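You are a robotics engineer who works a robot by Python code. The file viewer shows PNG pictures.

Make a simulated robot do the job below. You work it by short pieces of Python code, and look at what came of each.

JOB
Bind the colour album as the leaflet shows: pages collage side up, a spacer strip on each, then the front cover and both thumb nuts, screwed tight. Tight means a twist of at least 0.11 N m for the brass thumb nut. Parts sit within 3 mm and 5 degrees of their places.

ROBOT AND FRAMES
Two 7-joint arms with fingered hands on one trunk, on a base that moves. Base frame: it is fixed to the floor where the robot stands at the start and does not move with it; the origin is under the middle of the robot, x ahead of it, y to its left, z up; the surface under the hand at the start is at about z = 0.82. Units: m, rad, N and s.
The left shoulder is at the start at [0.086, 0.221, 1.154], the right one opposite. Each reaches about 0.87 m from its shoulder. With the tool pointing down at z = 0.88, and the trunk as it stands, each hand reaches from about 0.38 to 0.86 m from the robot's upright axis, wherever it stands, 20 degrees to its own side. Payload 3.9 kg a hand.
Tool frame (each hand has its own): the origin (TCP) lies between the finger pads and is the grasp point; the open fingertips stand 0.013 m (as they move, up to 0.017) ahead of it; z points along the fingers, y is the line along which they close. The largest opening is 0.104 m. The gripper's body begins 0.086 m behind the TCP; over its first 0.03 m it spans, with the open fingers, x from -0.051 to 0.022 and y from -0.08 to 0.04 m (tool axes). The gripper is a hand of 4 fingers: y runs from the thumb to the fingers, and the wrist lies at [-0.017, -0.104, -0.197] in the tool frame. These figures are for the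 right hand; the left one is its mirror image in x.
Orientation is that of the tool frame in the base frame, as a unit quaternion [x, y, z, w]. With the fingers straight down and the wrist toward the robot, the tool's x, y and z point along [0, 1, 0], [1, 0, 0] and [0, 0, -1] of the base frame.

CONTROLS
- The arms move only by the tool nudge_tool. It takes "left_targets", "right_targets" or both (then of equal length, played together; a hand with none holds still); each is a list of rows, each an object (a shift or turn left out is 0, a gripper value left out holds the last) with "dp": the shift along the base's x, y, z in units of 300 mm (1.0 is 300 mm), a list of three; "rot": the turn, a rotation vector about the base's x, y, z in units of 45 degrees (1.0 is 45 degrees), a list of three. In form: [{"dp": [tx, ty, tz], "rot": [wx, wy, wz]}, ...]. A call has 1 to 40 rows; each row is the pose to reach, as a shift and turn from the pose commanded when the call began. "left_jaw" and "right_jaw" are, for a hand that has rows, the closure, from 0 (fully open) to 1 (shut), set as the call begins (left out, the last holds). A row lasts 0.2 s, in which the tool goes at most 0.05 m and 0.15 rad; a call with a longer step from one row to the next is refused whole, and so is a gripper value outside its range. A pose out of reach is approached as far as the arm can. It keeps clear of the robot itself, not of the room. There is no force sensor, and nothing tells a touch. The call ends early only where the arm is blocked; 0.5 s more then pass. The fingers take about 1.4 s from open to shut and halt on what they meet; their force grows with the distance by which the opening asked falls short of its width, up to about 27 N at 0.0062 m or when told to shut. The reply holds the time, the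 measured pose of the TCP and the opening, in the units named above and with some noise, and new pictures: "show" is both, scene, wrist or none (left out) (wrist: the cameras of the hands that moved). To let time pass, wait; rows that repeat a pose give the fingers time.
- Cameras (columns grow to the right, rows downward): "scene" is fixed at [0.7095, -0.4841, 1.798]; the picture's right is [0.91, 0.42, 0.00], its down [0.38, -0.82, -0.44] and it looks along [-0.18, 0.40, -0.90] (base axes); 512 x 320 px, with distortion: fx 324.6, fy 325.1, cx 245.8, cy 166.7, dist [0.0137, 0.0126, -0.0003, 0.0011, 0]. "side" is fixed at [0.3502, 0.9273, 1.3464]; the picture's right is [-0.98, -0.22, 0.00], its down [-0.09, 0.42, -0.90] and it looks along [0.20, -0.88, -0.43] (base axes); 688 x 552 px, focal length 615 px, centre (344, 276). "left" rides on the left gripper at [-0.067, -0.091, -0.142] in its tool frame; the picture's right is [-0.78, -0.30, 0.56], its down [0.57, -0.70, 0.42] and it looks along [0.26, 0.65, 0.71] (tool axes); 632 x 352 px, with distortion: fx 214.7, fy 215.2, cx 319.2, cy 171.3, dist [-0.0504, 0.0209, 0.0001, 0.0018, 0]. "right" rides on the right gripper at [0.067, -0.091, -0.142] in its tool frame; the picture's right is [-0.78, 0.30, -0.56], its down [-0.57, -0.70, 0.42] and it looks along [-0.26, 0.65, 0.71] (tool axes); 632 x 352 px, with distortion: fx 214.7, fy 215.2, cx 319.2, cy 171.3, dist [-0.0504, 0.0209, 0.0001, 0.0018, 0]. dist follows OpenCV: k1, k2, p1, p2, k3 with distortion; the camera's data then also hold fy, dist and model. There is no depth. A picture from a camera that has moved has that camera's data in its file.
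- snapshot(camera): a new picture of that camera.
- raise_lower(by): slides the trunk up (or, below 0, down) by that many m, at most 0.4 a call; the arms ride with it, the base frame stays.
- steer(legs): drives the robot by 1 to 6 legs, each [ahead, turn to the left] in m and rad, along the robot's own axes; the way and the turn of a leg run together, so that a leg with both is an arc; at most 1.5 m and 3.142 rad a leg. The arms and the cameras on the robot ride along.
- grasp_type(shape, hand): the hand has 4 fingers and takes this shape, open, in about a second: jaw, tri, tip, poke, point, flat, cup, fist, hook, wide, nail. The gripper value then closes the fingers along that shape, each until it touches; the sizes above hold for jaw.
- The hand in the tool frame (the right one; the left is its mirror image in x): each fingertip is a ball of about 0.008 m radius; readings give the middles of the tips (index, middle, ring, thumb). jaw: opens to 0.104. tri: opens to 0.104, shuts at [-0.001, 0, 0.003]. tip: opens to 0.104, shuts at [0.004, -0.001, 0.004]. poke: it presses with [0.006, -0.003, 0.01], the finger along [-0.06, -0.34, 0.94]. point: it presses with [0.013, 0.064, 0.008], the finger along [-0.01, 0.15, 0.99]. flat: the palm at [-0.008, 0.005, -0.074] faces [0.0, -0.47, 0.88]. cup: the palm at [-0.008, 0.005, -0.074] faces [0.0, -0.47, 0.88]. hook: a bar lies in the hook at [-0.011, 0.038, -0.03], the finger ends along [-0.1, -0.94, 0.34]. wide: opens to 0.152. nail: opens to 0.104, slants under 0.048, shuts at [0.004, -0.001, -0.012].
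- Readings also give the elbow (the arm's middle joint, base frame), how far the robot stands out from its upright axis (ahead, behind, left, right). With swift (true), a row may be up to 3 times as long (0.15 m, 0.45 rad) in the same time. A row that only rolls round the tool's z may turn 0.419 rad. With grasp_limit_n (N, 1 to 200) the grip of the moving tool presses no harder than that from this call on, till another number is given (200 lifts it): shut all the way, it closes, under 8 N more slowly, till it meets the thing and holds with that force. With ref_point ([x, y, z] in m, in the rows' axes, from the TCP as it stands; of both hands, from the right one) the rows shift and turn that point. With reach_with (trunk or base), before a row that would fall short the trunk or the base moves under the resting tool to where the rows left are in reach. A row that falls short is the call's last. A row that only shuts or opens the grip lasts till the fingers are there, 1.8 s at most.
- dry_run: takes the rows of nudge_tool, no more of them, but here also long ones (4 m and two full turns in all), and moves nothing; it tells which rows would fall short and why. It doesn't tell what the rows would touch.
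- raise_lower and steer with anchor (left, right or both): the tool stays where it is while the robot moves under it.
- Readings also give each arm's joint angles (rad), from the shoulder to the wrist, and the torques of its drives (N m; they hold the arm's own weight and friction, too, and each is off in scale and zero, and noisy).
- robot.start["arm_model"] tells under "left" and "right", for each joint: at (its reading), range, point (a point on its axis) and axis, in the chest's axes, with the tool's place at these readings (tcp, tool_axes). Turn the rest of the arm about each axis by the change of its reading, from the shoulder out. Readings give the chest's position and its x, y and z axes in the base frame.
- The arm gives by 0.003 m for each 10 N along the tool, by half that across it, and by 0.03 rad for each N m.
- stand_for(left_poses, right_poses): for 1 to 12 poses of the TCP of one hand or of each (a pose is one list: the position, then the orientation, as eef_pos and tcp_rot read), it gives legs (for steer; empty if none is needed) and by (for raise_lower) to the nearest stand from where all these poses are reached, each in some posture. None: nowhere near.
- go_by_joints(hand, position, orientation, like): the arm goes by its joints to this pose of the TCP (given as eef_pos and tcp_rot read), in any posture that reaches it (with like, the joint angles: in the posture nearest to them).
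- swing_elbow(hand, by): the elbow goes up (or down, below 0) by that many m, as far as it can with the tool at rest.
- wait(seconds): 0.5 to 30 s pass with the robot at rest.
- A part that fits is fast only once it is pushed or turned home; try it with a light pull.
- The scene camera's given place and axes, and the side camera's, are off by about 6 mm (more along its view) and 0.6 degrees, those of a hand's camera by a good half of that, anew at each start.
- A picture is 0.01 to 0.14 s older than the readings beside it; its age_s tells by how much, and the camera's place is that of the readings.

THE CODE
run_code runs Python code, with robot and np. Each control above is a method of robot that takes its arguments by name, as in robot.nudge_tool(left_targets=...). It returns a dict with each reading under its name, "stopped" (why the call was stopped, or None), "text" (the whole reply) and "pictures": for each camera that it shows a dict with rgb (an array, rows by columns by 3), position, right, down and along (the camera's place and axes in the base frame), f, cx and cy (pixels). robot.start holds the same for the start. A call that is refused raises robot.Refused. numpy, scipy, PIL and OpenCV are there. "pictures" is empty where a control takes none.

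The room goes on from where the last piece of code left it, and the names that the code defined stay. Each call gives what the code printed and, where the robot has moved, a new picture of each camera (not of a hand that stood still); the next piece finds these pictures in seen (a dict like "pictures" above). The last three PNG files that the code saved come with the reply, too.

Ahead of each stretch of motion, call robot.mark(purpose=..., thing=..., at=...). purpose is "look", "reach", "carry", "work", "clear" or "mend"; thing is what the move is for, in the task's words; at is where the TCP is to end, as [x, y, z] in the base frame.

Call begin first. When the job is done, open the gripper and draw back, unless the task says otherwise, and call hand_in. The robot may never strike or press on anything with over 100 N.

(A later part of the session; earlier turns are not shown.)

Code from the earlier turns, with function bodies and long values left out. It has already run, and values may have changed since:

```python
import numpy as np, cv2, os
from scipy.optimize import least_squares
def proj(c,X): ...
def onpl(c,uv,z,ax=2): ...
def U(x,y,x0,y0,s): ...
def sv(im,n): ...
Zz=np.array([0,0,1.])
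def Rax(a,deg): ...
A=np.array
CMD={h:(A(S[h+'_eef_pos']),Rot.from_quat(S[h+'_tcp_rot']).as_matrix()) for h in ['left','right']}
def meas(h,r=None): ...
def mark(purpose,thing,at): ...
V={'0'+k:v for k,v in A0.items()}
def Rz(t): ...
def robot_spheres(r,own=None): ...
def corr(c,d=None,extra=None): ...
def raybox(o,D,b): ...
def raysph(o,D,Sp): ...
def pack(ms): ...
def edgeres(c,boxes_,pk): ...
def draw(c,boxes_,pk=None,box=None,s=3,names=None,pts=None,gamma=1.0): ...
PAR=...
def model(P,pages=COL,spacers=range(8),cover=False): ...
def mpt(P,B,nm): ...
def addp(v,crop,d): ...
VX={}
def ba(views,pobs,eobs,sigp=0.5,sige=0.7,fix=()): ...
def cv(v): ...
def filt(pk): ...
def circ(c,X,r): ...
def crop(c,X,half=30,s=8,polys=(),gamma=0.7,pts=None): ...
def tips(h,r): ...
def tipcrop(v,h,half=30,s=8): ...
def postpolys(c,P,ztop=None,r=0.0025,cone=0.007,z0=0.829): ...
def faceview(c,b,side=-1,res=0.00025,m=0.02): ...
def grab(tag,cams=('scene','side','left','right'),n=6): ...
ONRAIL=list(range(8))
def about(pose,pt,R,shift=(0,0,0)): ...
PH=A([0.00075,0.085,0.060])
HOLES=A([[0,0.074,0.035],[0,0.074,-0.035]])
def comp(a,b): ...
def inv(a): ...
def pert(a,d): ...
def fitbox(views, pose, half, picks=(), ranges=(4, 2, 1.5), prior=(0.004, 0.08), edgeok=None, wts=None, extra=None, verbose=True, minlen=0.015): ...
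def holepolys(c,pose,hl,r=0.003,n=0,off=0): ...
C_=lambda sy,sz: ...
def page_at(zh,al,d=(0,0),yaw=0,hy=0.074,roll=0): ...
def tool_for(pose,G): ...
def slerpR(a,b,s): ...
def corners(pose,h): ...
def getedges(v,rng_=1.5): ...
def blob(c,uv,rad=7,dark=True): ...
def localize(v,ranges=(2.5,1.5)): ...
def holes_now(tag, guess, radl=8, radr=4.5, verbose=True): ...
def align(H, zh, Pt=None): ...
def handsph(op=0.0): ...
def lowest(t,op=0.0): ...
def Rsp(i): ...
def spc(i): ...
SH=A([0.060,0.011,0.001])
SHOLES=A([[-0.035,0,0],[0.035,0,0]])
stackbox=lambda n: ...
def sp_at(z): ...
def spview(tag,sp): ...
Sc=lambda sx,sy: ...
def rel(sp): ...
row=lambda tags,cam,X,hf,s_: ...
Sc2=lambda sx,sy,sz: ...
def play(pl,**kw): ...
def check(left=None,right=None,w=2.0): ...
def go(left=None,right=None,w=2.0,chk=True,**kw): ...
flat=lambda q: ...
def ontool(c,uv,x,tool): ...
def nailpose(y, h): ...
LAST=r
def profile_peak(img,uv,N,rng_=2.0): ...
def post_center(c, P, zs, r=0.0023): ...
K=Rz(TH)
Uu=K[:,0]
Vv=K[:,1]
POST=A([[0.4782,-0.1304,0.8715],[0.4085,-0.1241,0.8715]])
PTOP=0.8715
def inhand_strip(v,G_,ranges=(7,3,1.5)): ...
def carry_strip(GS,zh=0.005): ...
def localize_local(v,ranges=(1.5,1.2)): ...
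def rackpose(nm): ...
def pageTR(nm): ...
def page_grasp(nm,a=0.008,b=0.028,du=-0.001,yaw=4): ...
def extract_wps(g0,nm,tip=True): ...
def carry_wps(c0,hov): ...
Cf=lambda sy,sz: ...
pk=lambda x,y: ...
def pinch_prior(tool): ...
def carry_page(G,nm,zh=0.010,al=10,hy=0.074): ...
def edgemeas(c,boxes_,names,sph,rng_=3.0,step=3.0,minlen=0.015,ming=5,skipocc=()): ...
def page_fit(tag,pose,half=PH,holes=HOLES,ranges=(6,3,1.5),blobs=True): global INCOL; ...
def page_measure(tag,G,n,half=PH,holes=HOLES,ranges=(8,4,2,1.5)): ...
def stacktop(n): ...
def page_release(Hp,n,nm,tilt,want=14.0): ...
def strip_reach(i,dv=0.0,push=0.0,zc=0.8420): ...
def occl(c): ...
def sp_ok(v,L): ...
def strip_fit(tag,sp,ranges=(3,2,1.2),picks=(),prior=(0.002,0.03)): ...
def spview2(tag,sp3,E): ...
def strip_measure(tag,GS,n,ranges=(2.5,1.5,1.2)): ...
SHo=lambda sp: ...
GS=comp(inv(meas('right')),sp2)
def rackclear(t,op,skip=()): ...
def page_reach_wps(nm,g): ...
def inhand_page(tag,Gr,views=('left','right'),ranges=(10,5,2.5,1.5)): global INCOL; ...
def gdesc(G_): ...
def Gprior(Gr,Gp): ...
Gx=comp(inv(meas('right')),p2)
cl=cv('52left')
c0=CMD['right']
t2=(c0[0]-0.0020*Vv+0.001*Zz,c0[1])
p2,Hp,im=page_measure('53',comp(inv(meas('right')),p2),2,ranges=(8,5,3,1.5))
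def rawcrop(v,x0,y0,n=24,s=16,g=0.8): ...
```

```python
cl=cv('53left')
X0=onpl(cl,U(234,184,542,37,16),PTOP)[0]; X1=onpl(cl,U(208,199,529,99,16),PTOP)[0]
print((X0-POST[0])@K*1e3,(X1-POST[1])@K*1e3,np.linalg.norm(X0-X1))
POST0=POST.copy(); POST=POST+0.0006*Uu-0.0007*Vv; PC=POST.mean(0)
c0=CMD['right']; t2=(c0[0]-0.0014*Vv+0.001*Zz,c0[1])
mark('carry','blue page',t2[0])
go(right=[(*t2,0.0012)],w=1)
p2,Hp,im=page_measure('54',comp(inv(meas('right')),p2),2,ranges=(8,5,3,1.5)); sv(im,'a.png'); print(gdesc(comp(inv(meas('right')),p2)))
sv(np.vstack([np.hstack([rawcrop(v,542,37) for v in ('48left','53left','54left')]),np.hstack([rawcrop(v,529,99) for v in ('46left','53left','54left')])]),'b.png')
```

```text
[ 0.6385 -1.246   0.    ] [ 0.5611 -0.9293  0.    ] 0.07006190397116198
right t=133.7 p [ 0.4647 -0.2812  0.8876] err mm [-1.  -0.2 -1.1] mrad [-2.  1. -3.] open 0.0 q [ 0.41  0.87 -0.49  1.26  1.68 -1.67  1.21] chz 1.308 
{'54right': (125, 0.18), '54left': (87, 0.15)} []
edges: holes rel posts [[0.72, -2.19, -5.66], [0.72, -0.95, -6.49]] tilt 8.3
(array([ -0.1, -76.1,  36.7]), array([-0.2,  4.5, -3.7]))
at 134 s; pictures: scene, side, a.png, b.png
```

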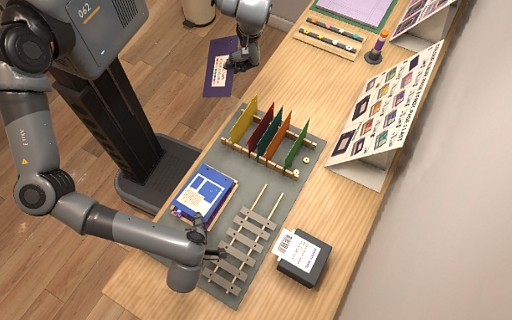

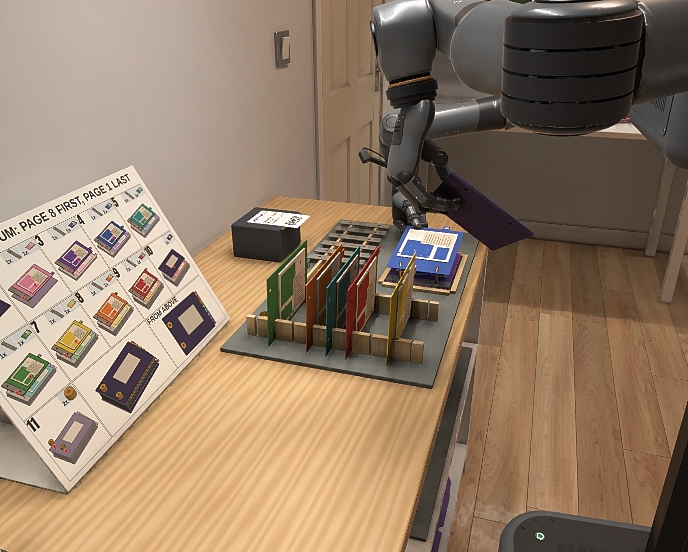

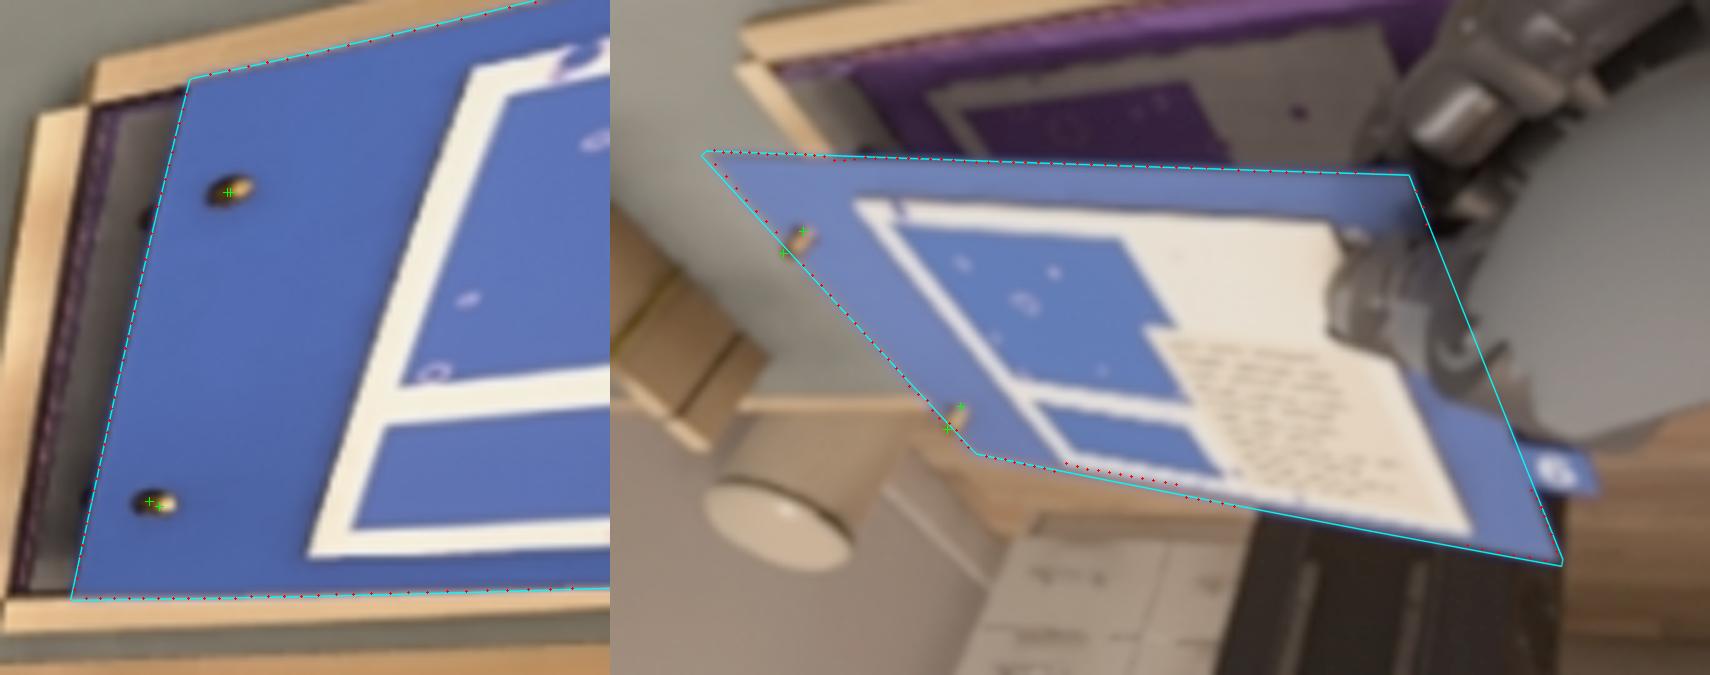

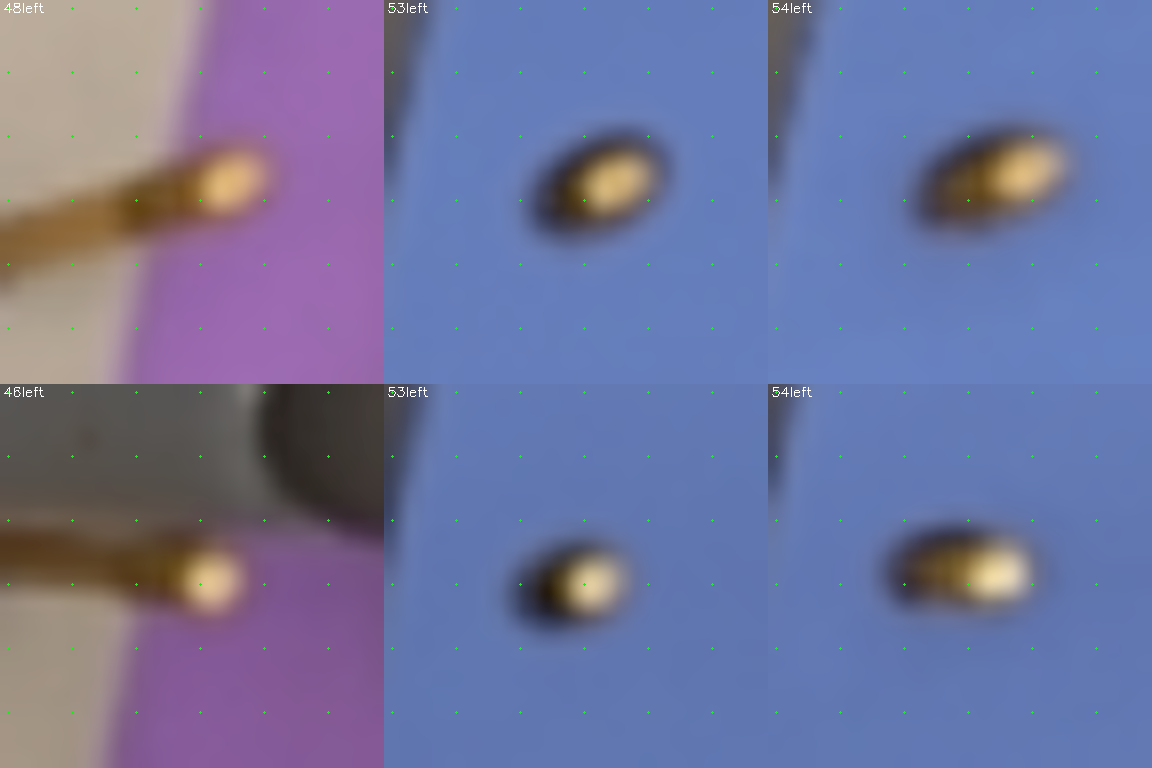

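```python
page_release(Hp,2,'blue page',8.3+1.5)
grab('55',('left','right','side'),3)
sv(np.hstack([crop(cv('55left'),PC,70,5,pts=POST),crop(cv('55right'),PC-0.07*Vv,100,3.5 if False else 4,pts=POST)[:700,:700]]),'a.png')
```

```text
holes to 0.8520 lowest [np.float64(0.8425), np.float64(0.8455), np.float64(0.8527)]
right t=134.7 p [ 0.4644 -0.2781  0.8841] err mm [-1.1 -0.3 -2. ] mrad [-2.  4.  3.] open 0.0 q [ 0.41  0.88 -0.51  1.31  1.63 -1.66  1.28] chz 1.308 
right t=137.7 p [ 0.4591 -0.3257  0.8842] err mm [-2.1 -1.1 -2.9] mrad [-1.  2. -2.] open 0.0132 q [ 0.41  0.97 -0.55  1.39  1.52 -1.67  1.38] chz 1.308
at 138 s; pictures: scene, right, side, a.png
```

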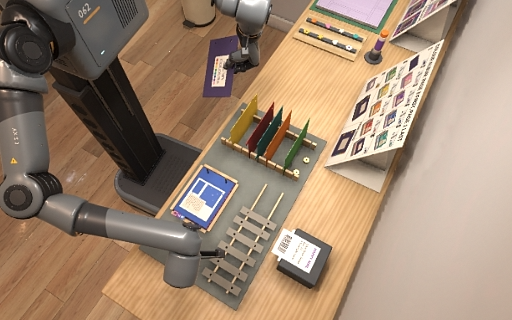

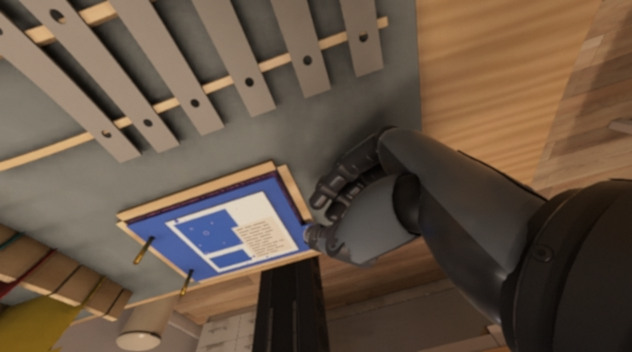

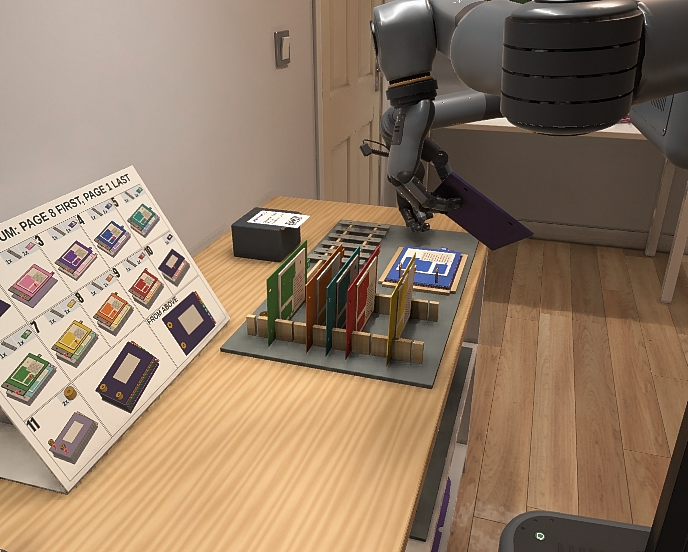

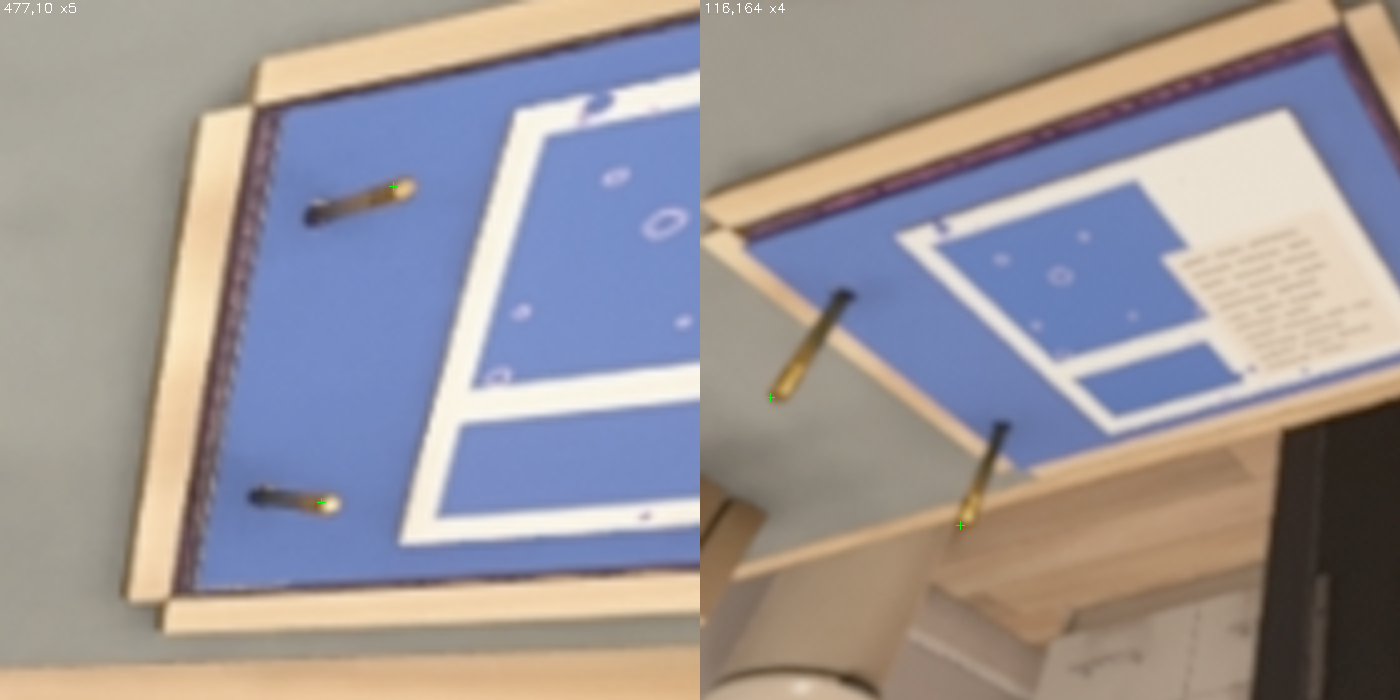

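```python
ks=[k for k in V if k.endswith('left') and int(k[:-4])>=38]
ref=V['55left']['rgb'].astype(np.float32).mean(2)
def shift(a,box):
    x0,y0,x1,y1=box; w=np.eye(2,3,dtype=np.float32)
    try: cv2.findTransformECC(ref[y0:y1,x0:x1],a[y0:y1,x0:x1],w,cv2.MOTION_TRANSLATION)
    except Exception: return None
    return w[:,2].round(2)
for k in ks:
    a=V[k]['rgb'].astype(np.float32).mean(2); print(k,V[k]['position'].round(4),V[k]['along'].round(4),shift(a,(480,120,520,165)),shift(a,(300,120,345,160)), (VX[k]*1e3).round(1) if k in VX else None)
```

```text
38left [0.4661 0.038  1.2271] [-0.2738  0.3922 -0.8782] [0.17 0.02] [-0.8 -0.3] [-0.5 -0.4 -0.6  0.2 -1.   1.3]
39left [0.4664 0.0381 1.227 ] [-0.2739  0.3921 -0.8782] [0.15 0.01] [-0.99 -0.42] [-0.4 -0.3 -0.7 -0.  -0.8  1.6]
41left [0.4646 0.0376 1.2284] [-0.2737  0.3912 -0.8786] [ 0.12 -0.05] [-0.95 -0.46] None
43left [0.465  0.0376 1.2282] [-0.274   0.3912 -0.8785] [ 0.22 -0.02] [-0.96 -0.43] [-0.6 -1.1 -0.2  1.  -2.3  1.9]
44left [0.465  0.0376 1.2282] [-0.2742  0.3912 -0.8785] [0.19 0.1 ] [-0.93 -0.36] [-0.6 -1.2 -0.1  1.1 -2.4  2. ]
45left [0.465  0.0376 1.2282] [-0.2741  0.3912 -0.8785] [0.19 0.1 ] [-0.93 -0.34] [-0.6 -1.2 -0.2  1.  -2.4  2.1]
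46left [0.4651 0.0376 1.2282] [-0.2741  0.3912 -0.8785] [-0.04  0.06] [-0.94 -0.36] [-0.5 -1.  -0.6  1.  -1.7  2.1]
47left [0.4651 0.0375 1.228 ] [-0.2745  0.3912 -0.8784] [-0.67  2.4 ] [-0.84 -0.27] None
48left [0.4651 0.0376 1.2282] [-0.2743  0.3911 -0.8785] [ 3.21 -2.11] [-0.86 -0.33] [-0.5 -1.  -0.6  1.  -1.7  2.1]
49left [0.465  0.0375 1.2282] [-0.274   0.3913 -0.8785] [ 0.03 -0.09] [ 0.17 -0.06] [-0.6 -0.7 -0.8  1.  -0.9  0.4]
50left [0.465  0.0372 1.2268] [-0.2734  0.3919 -0.8784] [-0.16  0.08] [0.01 0.08] [-0.9 -0.6 -1.3  1.1 -1.1  1.2]
51left [0.465  0.0372 1.2268] [-0.2735  0.3919 -0.8784] [-0.26 -0.02] [-0.07 -0.01] None
52left [0.465  0.0372 1.2268] [-0.2735  0.3919 -0.8784] [-0.25 -0.02] [-0.08 -0.01] [-0.8 -0.7 -1.2  1.1 -1.   0.9]
53left [0.4649 0.0371 1.2271] [-0.2746  0.391  -0.8784] [0.11 0.09] [0.17 0.02] [-1.1 -0.8 -1.2  1.3 -1.6  0.6]
54left [0.4648 0.0371 1.2271] [-0.2745  0.391  -0.8785] [0.2  0.07] [0.2  0.01] [-1.1 -0.8 -1.2  1.3 -1.7  0.6]
55left [0.4649 0.037  1.2271] [-0.2745  0.3911 -0.8785] [-0.  0.] [-0. -0.] None
at 138 s; pictures: none, as the robot has not moved
```

```python
VXL=A([-0.0007,-0.0008,-0.0008,0.0010,-0.0015,0.0013])
JC=onpl(corr(V['55left'],None,VXL),[[502,128],[510,134]],0.8345)
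def patchshift(v,X,half=9,refv='55left'):
    c0_,c1_=corr(V[refv],None,VXL),corr(V[v],None,VXL); u0,u1=proj(c0_,X)[0],proj(c1_,X)[0]
    a=cv2.getRectSubPix(c0_['rgb'].astype(np.float32).mean(2),(2*half+1,2*half+1),tuple(map(float,u0))); b=cv2.getRectSubPix(c1_['rgb'].astype(np.float32).mean(2),(2*half+1,2*half+1),tuple(map(float,u1)))
    w=np.eye(2,3,dtype=np.float32)
    try: cv2.findTransformECC(a,b,w,cv2.MOTION_TRANSLATION,(3,60,1e-5),None,1)
    except Exception: return None
    return w[:,2].round(2)
JP=onpl(corr(V['55left'],None,VXL),[[505,131],[521,30]],0.8345)
for k in ks: print(k,patchshift(k,JP[0],7),patchshift(k,JP[1],7))
def brightspot(c,X):
    u=proj(c,X)[0]; x0,y0=np.round(u).astype(int)-6; w=c['rgb'][y0:y0+13,x0:x0+13].astype(np.float32)
    s=w[...,0]+0.5*w[...,1]-0.9*w[...,2]; s=w[...,0]*(w[...,0]>w[...,2]+12)*(w[...,1]>w[...,2]+3); m=np.clip(s-0.72*s.max(),0,None); yy,xx=np.mgrid[:13,:13]
    return A([x0+(m*xx).sum()/m.sum(),y0+(m*yy).sum()/m.sum()])
for k in ('39left','41left','46left','48left','50left','53left','54left','55left'):
    c=corr(V[k],None,VXL); print(k,[((onpl(c,brightspot(c,POST[i]),PTOP)[0]-POST0[i])@K*1e3).round(2)[:2] for i in (0,1)])
```

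```text
38left [-0.97 -0.59] [-1.1  -0.58]
39left [-1.13 -0.73] [-1.24 -0.72]
41left [-0.02  0.17] [ 0.16 -0.17]
43left [-0.06  0.04] [ 0.03 -0.3 ]
44left [-0.06  0.2 ] [ 0.03 -0.17]
45left [-0.06  0.14] [ 0.03 -0.22]
46left [-0.05  0.06] [ 0.03 -0.3 ]
47left [-0.21  0.43] [ 0.27 -0.25]
48left None [ 0.11 -0.28]
49left [-0.06  0.  ] [ 0.02 -0.31]
50left [-0.71 -0.04] [-0.73  0.12]
51left [-0.79 -0.11] [-0.79  0.11]
52left [-0.78 -0.11] [-0.79  0.11]
53left [0.11 0.07] [0.06 0.03]
54left [0.15 0.11] [0.14 0.01]
55left [-0.  0.] [-0. -0.]
39left [array([1.36, 0.27]), array([1.41, 0.37])]
41left [array([ 0.29, -1.25]), array([ 0.18, -1.29])]
46left [array([7.64, 5.35]), array([ 0.13, -1.21])]
48left [array([2.55, 1.21]), array([ 5.79, -0.84])]
50left [array([ 0.34, -0.3 ]), array([ 0.19, -0.21])]
53left [array([ 0.27, -1.17]), array([-0.  , -1.05])]
54left [array([ 0.52, -2.49]), array([ 0.56, -2.25])]
55left [array([ 0.63, -2.22]), array([ 0.63, -2.04])]
at 138 s; pictures: none, as the robot has not moved
```

```python
JP=onpl(corr(V['55left'],None,VXL),[[501,130],[516,32],[508,137],[528,22]],0.8345)
def leftfix(v,verbose=False):
    sh=[patchshift(v,X,5) for X in JP]; ok=[i for i,s in enumerate(sh) if s is not None and np.abs(s).max()<2.5]
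    S=A([sh[i] for i in ok]); med=np.median(S,0); ok=[i for i in ok if np.abs(sh[i]-med).max()<0.5] or ok
    c=corr(V[v],None,VXL); tgt=A([proj(c,JP[i])[0]+sh[i] for i in ok])
    f=lambda d:np.r_[(proj(corr(V[v],None,VXL+d),JP[ok])-tgt).ravel()/0.15,d/A([0.0005]*3+[0.001]*3)]
    VX[v]=VXL+least_squares(f,np.zeros(6),x_scale=0.001).x
    if verbose or len(ok)<3: print(v,'jig shifts',[None if s is None else s.tolist() for s in sh])
def findposts(v,which=(0,1)):
    global POST,PC
    leftfix(v); c=cv(v); P=A([onpl(c,brightspot(c,POST[i]),PTOP-0.0003)[0] for i in (0,1)]); P[:,2]=PTOP
    d=(P-POST0)@K*1e3; print('posts rel first',d[:,:2].round(2).tolist(),'span %.1f'%(np.linalg.norm(P[0]-P[1])*1e3))
    if abs(np.linalg.norm(P[0]-P[1])-0.07)<0.001: POST=P; PC=POST.mean(0)
    else: print('NOT updated')
for k in ('39left','41left','50left','53left','54left','55left'):
    leftfix(k,True); findposts(k)
def page_measure(tag,G,n,half=PH,holes=HOLES,ranges=(8,4,2,1.5)):
    grab(tag,('left','right'))
    pose=comp(meas('right'),G)
    for c in ('left','right'): V[tag+c]['occ']={'stack':stackbox(n),'obj':(*pose,half+0.005)}
    localize(tag+'right'); leftfix(tag+'left')
    return page_fit(tag,pose,half,holes,ranges)
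def strip_measure(tag,GS,n,ranges=(2.5,1.5,1.2)):
    grab(tag,('left','right','side'))
    sp=comp(meas('right'),GS)
    for c in ('left','right','side'): V[tag+c]['occ']={'stack':stackbox(n),'obj':(*sp,SH+0.003)}
    localize(tag+'right'); leftfix(tag+'left'); localize_local(tag+'side')
    print('by readings',rel(sp)); return strip_fit(tag,sp,ranges)
V['55right']['occ']={'stack':stackbox(3)}; print(localize('55right'))
sv(np.hstack([crop(cv('55left'),PC,50,7,pts=POST),crop(cv('55right'),PC,50,7,pts=POST)]),'a.png')
print([( (spc(i+1)-spc(i))@K*1e3).round(1) for i in range(2,7)])
```

```text
39left jig shifts [[-1.1399999856948853, -0.699999988079071], [-1.2400000095367432, -0.6800000071525574], [-1.1799999475479126, -0.8600000143051147], [-1.2100000381469727, -0.8100000023841858]]
posts rel first [[0.31, -1.29], [0.23, -1.24]] span 70.1
41left jig shifts [[-0.03999999910593033, 0.2199999988079071], [0.019999999552965164, -0.12999999523162842], [-0.07000000029802322, 0.11999999731779099], [0.009999999776482582, -0.10000000149011612]]
posts rel first [[0.31, -1.35], [0.23, -1.41]] span 70.1
50left jig shifts [[-0.6399999856948853, -0.07000000029802322], [-0.6700000166893005, 0.15000000596046448], [-0.6200000047683716, -0.12999999523162842], [-0.699999988079071, 0.25999999046325684]]
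posts rel first [[0.37, -1.16], [0.08, -1.1]] span 70.3
53left jig shifts [[0.1899999976158142, -0.10999999940395355], [0.05999999865889549, 0.07999999821186066], [0.15000000596046448, 0.3100000023841858], [0.20000000298023224, 0.23000000417232513]]
posts rel first [[0.47, -1.14], [0.13, -1.01]] span 70.3
54left jig shifts [[0.20999999344348907, -0.05000000074505806], [0.12999999523162842, 0.10000000149011612], [0.30000001192092896, -0.12999999523162842], [-0.23000000417232513, 1.4600000381469727]]
posts rel first [[0.55, -2.46], [0.49, -2.19]] span 70.0
55left jig shifts [[-0.0, 0.0], [-0.0, -0.0], [-0.0, 0.0], [-0.0, -0.0]]
posts rel first [[0.65, -2.37], [0.6, -2.18]] span 70.0
[ 0.0003 -0.0003 -0.0005  0.0005 -0.0004 -0.0004]
[array([ -3.1, -35.8,   0. ]), array([  0.4, -43. ,   0. ]), array([ -0.3, -45.7,   0. ]), array([ -0.3, -45.7,   0. ]), array([  1.7, -42.3,   0. ])]
at 138 s; pictures: a.png
```

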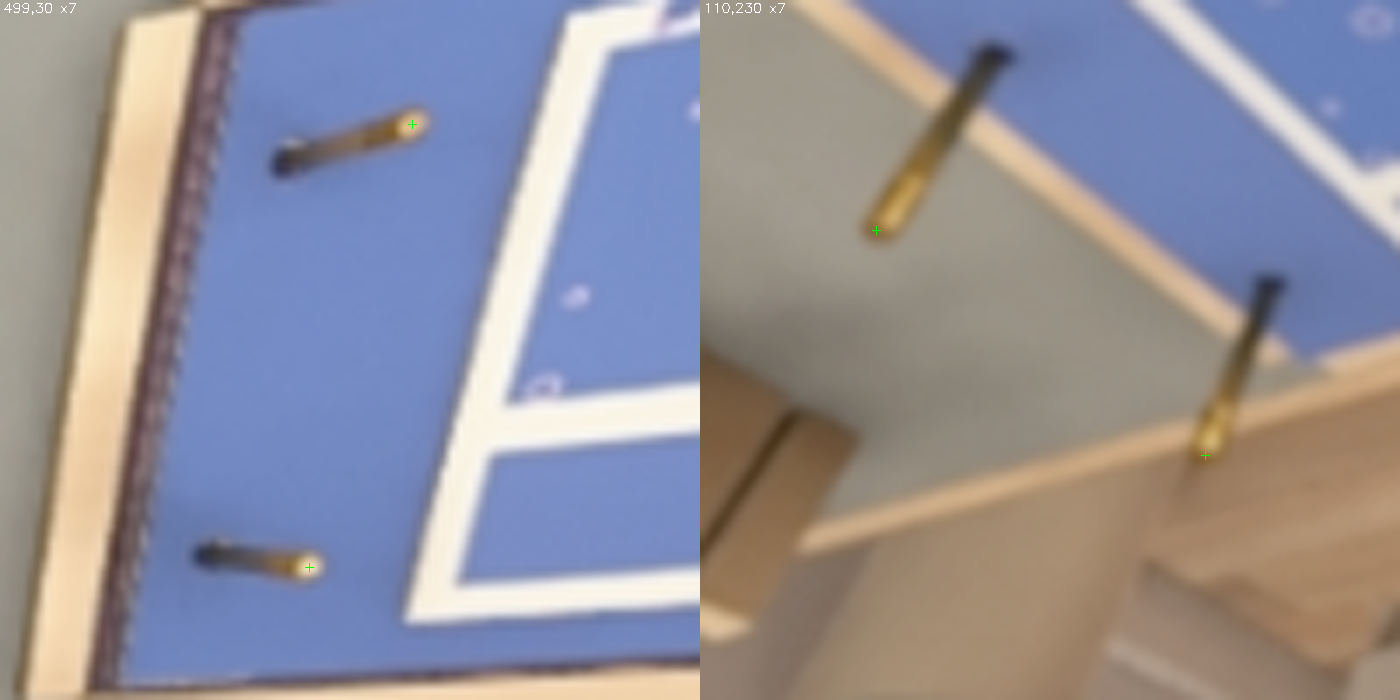

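```python
c=cv('55right'); B=model(PAR,[],ONRAIL); 
sv(draw(c,{k:B[k] for k in B if k[0]=='s' and k[1].isdigit()},None,box=(0,0,420,180),s=3),'a.png')
strip_reach(2,dv=0.0080,push=0.0027)
grab('56',('right',),3)
sv(crop(cv('56right'),spc(2),60,7),'b.png')
```

```text
right t=143.1 p [ 0.6195 -0.1896  0.8408] err mm [-2.1 -0.3 -1.2] mrad [ 0.  0. -4.] open 0.0286 q [ 0.73  0.55 -0.64  0.99  1.49 -1.21 -1.31] chz 1.3081 
[[0.0094, 0.0216, 0.0038], [-0.0114, 0.0224, 0.0037], [-0.0296, -0.0071, -0.0539], [-0.0003, -0.0226, 0.0027]] [[ -9.837   29.1841  -0.4714]
 [ 10.9666  29.8838  -0.3714]
 [ -0.3502 -15.0622   0.6286]]
at 143 s; pictures: scene, right, side, a.png, b.png
```

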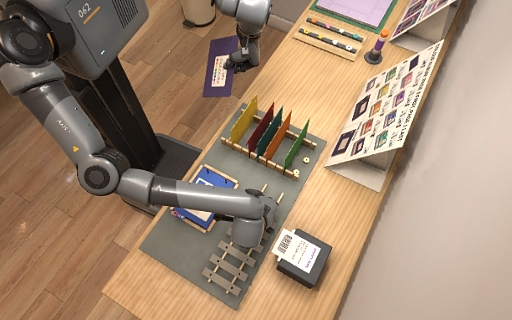

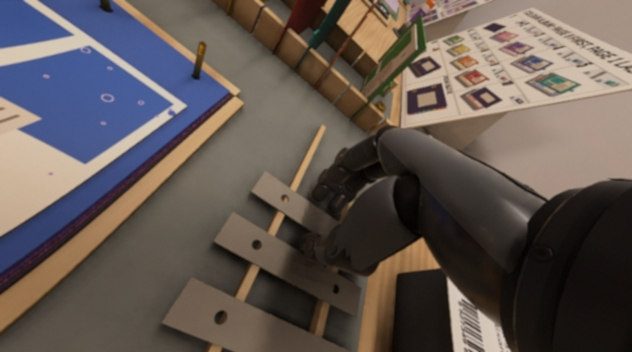

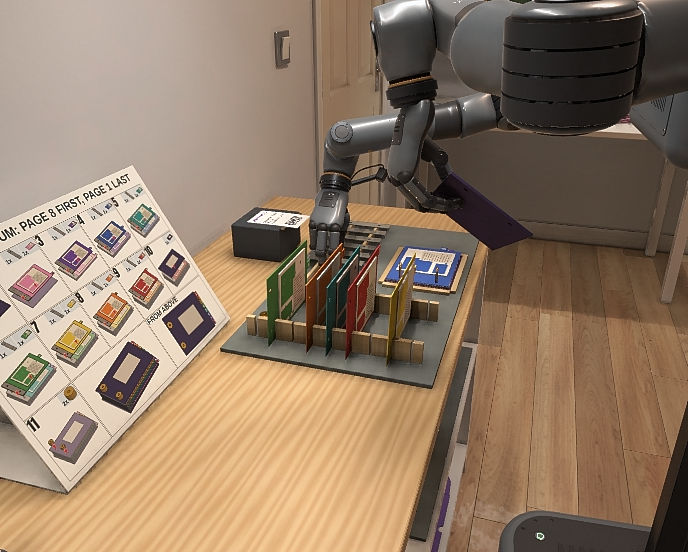

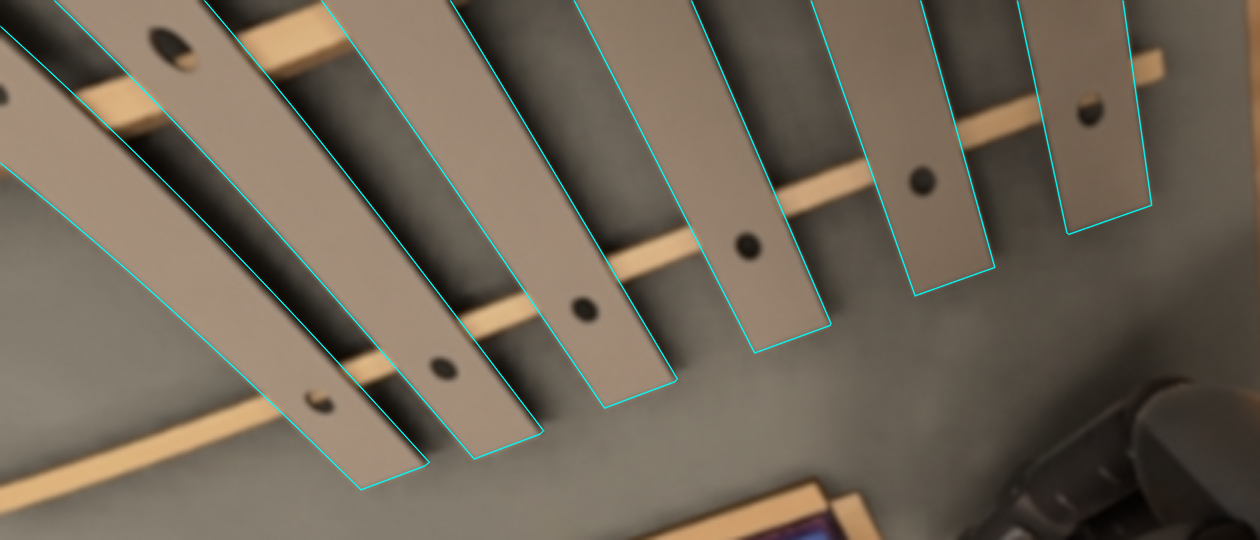

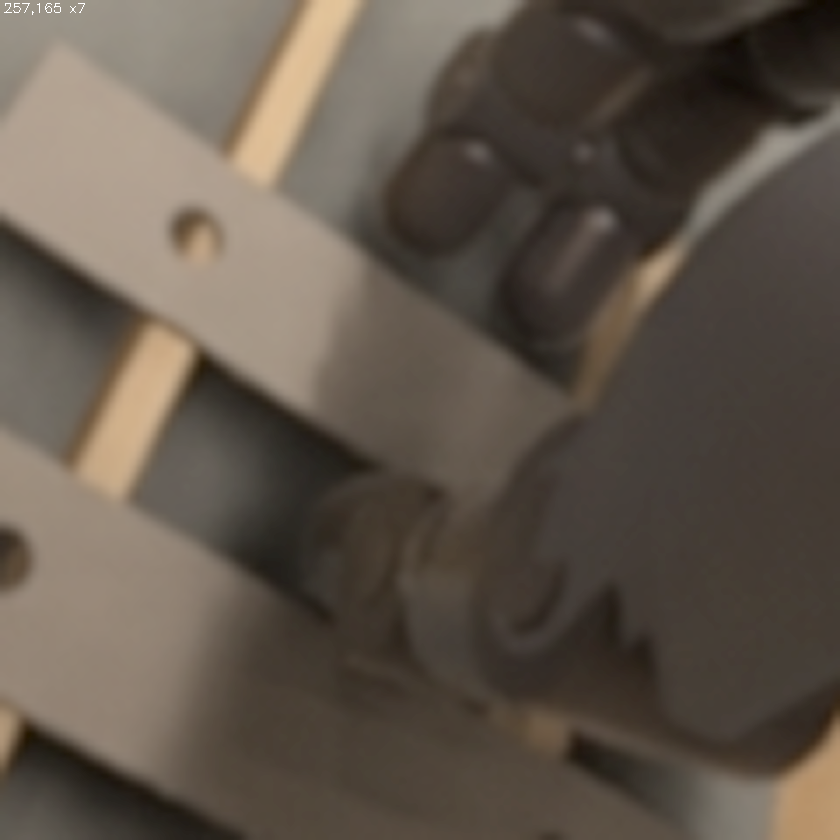

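```python
def strip_close(i,tag,prior):
    mark('reach','spacer strip',CMD['right'][0])
    play({'right':[CMD['right']]*2},rjaw=1.0,grasp_limit_n=4); ONRAIL.remove(i)
    grab(tag,('right',),3); print(LAST['right_fingertips'])
    GS,sp,E=inhand_strip(tag+'right',prior)
    sv(draw(cv(tag+'right'),{'obj':(*sp,SH)},E[tag+'right'],box=(230,140,400,300),s=5,pts=sp[0]+SHOLES@sp[1].T,gamma=0.7),'a.png')
    return GS
GSP=(A([0.0012,-0.001,0.0038]),Rax(A([0,0,1.]),-2)@GS[1]); print(np.degrees(np.arctan2(-GSP[1][1,0],-GSP[1][0,0])))
GS=strip_close(2,'57',GSP)
```

```text
4.464370161467251
right t=144.4 p [ 0.6197 -0.1899  0.8408] err mm [-1.9 -0.6 -1.2] mrad [ 2. -0. -4.] open 0.019 q [ 0.73  0.55 -0.64  0.99  1.49 -1.21 -1.31] chz 1.308 
[[0.0081, 0.0171, 0.0037], [-0.0111, 0.0154, 0.0038], [-0.0302, -0.0069, -0.0566], [0.0001, -0.0183, 0.0028]]
{'57right': (47, 0.21)} []
in hand [-0.4058 -0.8339  3.8463] yaw 4.22
at 144 s; pictures: scene, right, side, a.png
```

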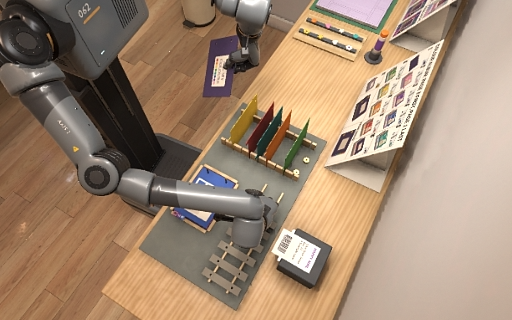

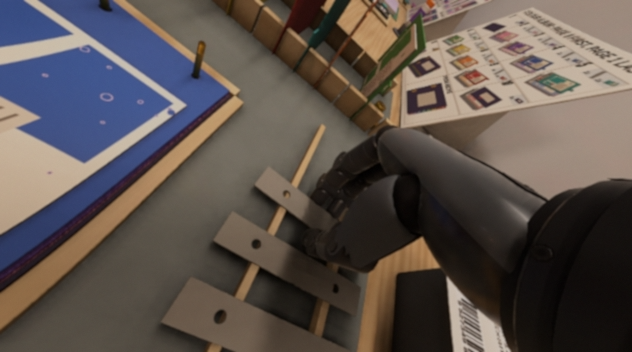

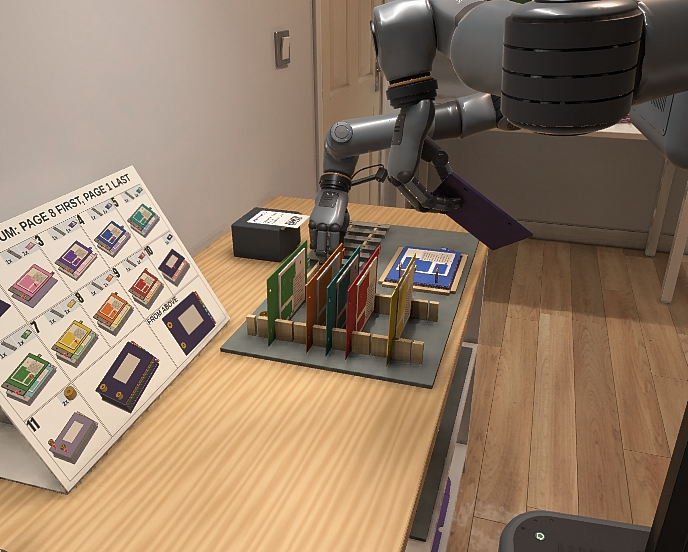

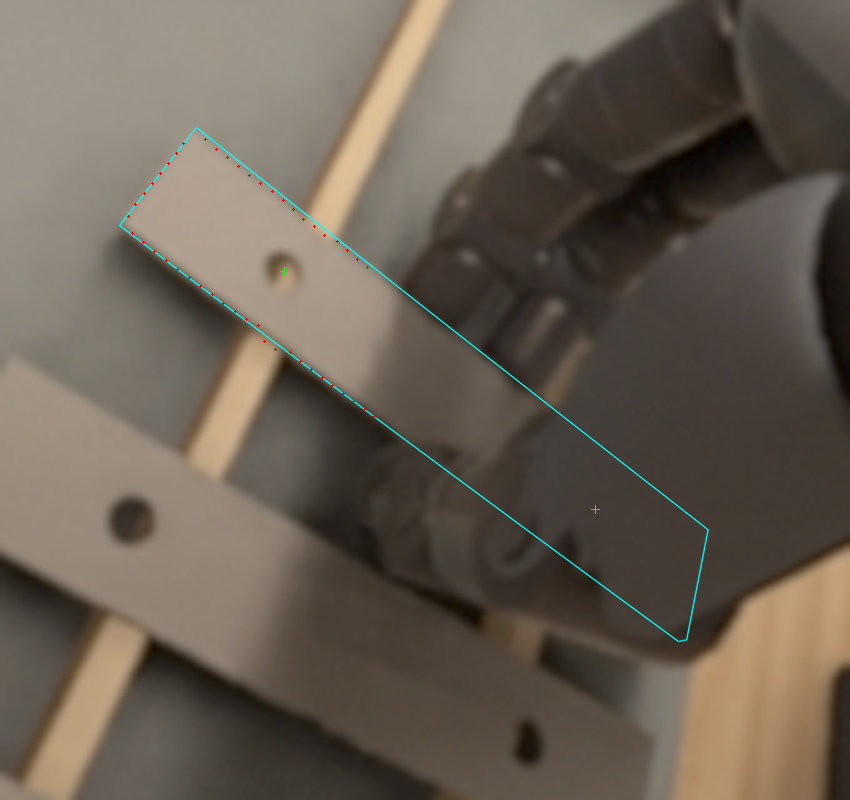

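```python
def carry_strip(GS,zh=0.0055,off=(0.001,0.0005,0)):
    hs=tool_for(sp_at(PTOP+zh),GS); hs=(hs[0]+off,hs[1]); c0=CMD['right']
    mark('carry','spacer strip',hs[0])
    go(right=[(c0[0]+0.014*Zz,c0[1],0.009),(A([c0[0][0]-0.025,c0[0][1]+0.15*(hs[0][1]-c0[0][1])-0.004,0.893]),slerpR(c0[1],hs[1],0.3),0.022),(hs[0]+[0,0,0.016],hs[1],0.04),(*hs,0.008)],w=2)
carry_strip(GS)
sp2,E=strip_measure('58',GS,2,ranges=(4,2.5,1.5,1.2))
sv(spview2('58',sp2,E),'a.png')
```

```text
right t=147.4 p [ 0.4428 -0.1282  0.881 ] err mm [-1.6  0.1  0.1] mrad [ 1.  3. -6.] open 0.0194 q [ 0.26  0.87 -0.65  1.97  1.34 -1.1  -0.88] chz 1.3078 
by readings ([[-0.66, 0.41, 5.54], [-0.62, 0.75, 5.72]], array([ 0. ,  0.2, -0.4]))
{'58left': (39, 0.16), '58right': (46, 0.38), '58side': (29, 0.29)} []
([[-0.63, 0.83, 5.92], [-0.56, 0.02, 7.77]], array([-0.2,  1.5,  0.6]))
at 147 s; pictures: scene, right, side, a.png
```

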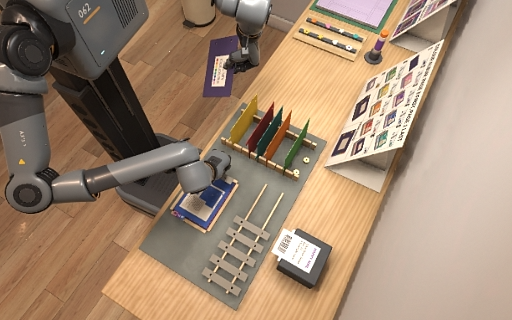

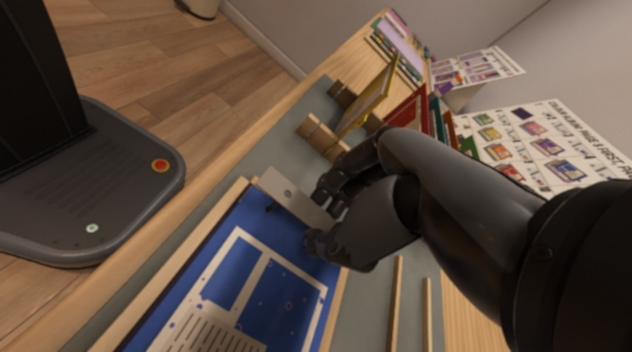

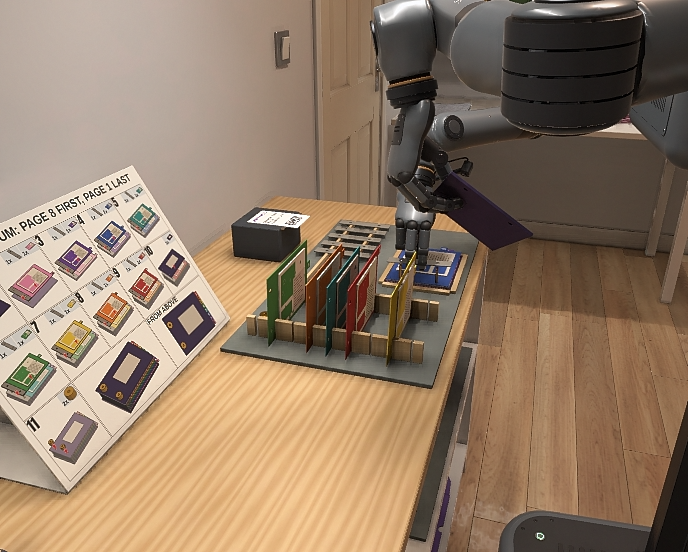

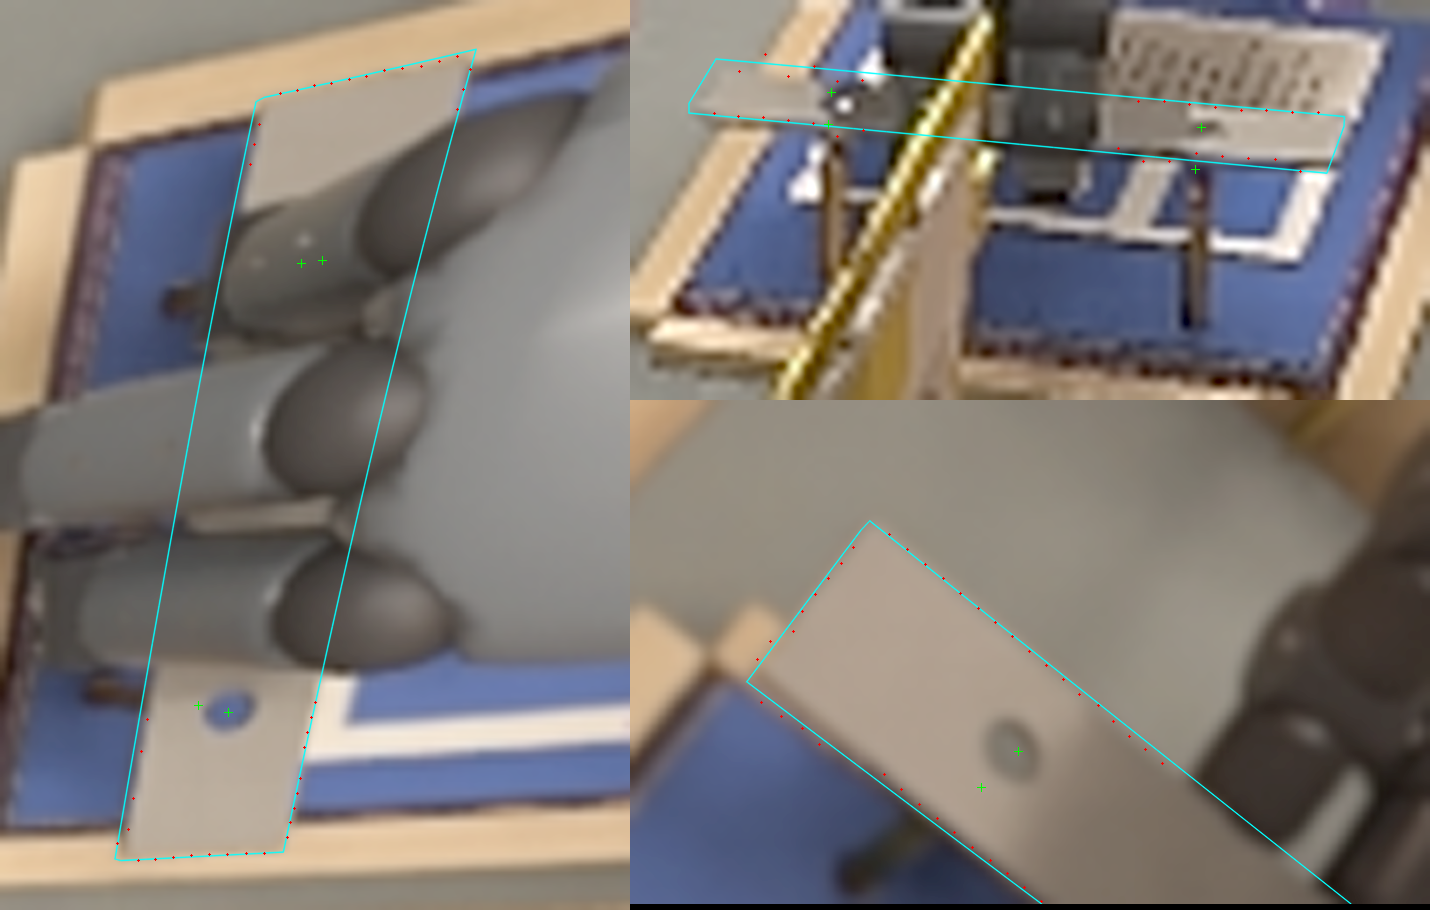

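```python
GS=comp(inv(meas('right')),sp2)
t1=align(SHo(sp2),PTOP+0.0022)
mark('carry','spacer strip 3',t1[0])
go(right=[(*t1,0.005)],w=1)
sp2,E=strip_measure('59',GS,2)
sv(spview2('59',sp2,E),'a.png')
```

```text
right t=148.1 p [ 0.4435 -0.1299  0.8753] err mm [-1.4 -1.1 -1. ] mrad [ 1.  1. -1.] open 0.0193 q [ 0.25  0.87 -0.65  1.98  1.31 -1.08 -0.88] chz 1.3078 
by readings ([[0.3, -1.02, 1.21], [0.34, -1.39, 1.1]], array([-0.2, -0.1,  0.2]))
{'59left': (42, 0.12), '59right': (47, 0.17), '59side': (28, 0.34)} []
([[0.62, -1.2, 0.34], [0.67, -0.07, 0.88]], array([-2.1,  0.5, -1. ]))
at 148 s; pictures: scene, right, side, a.png
```

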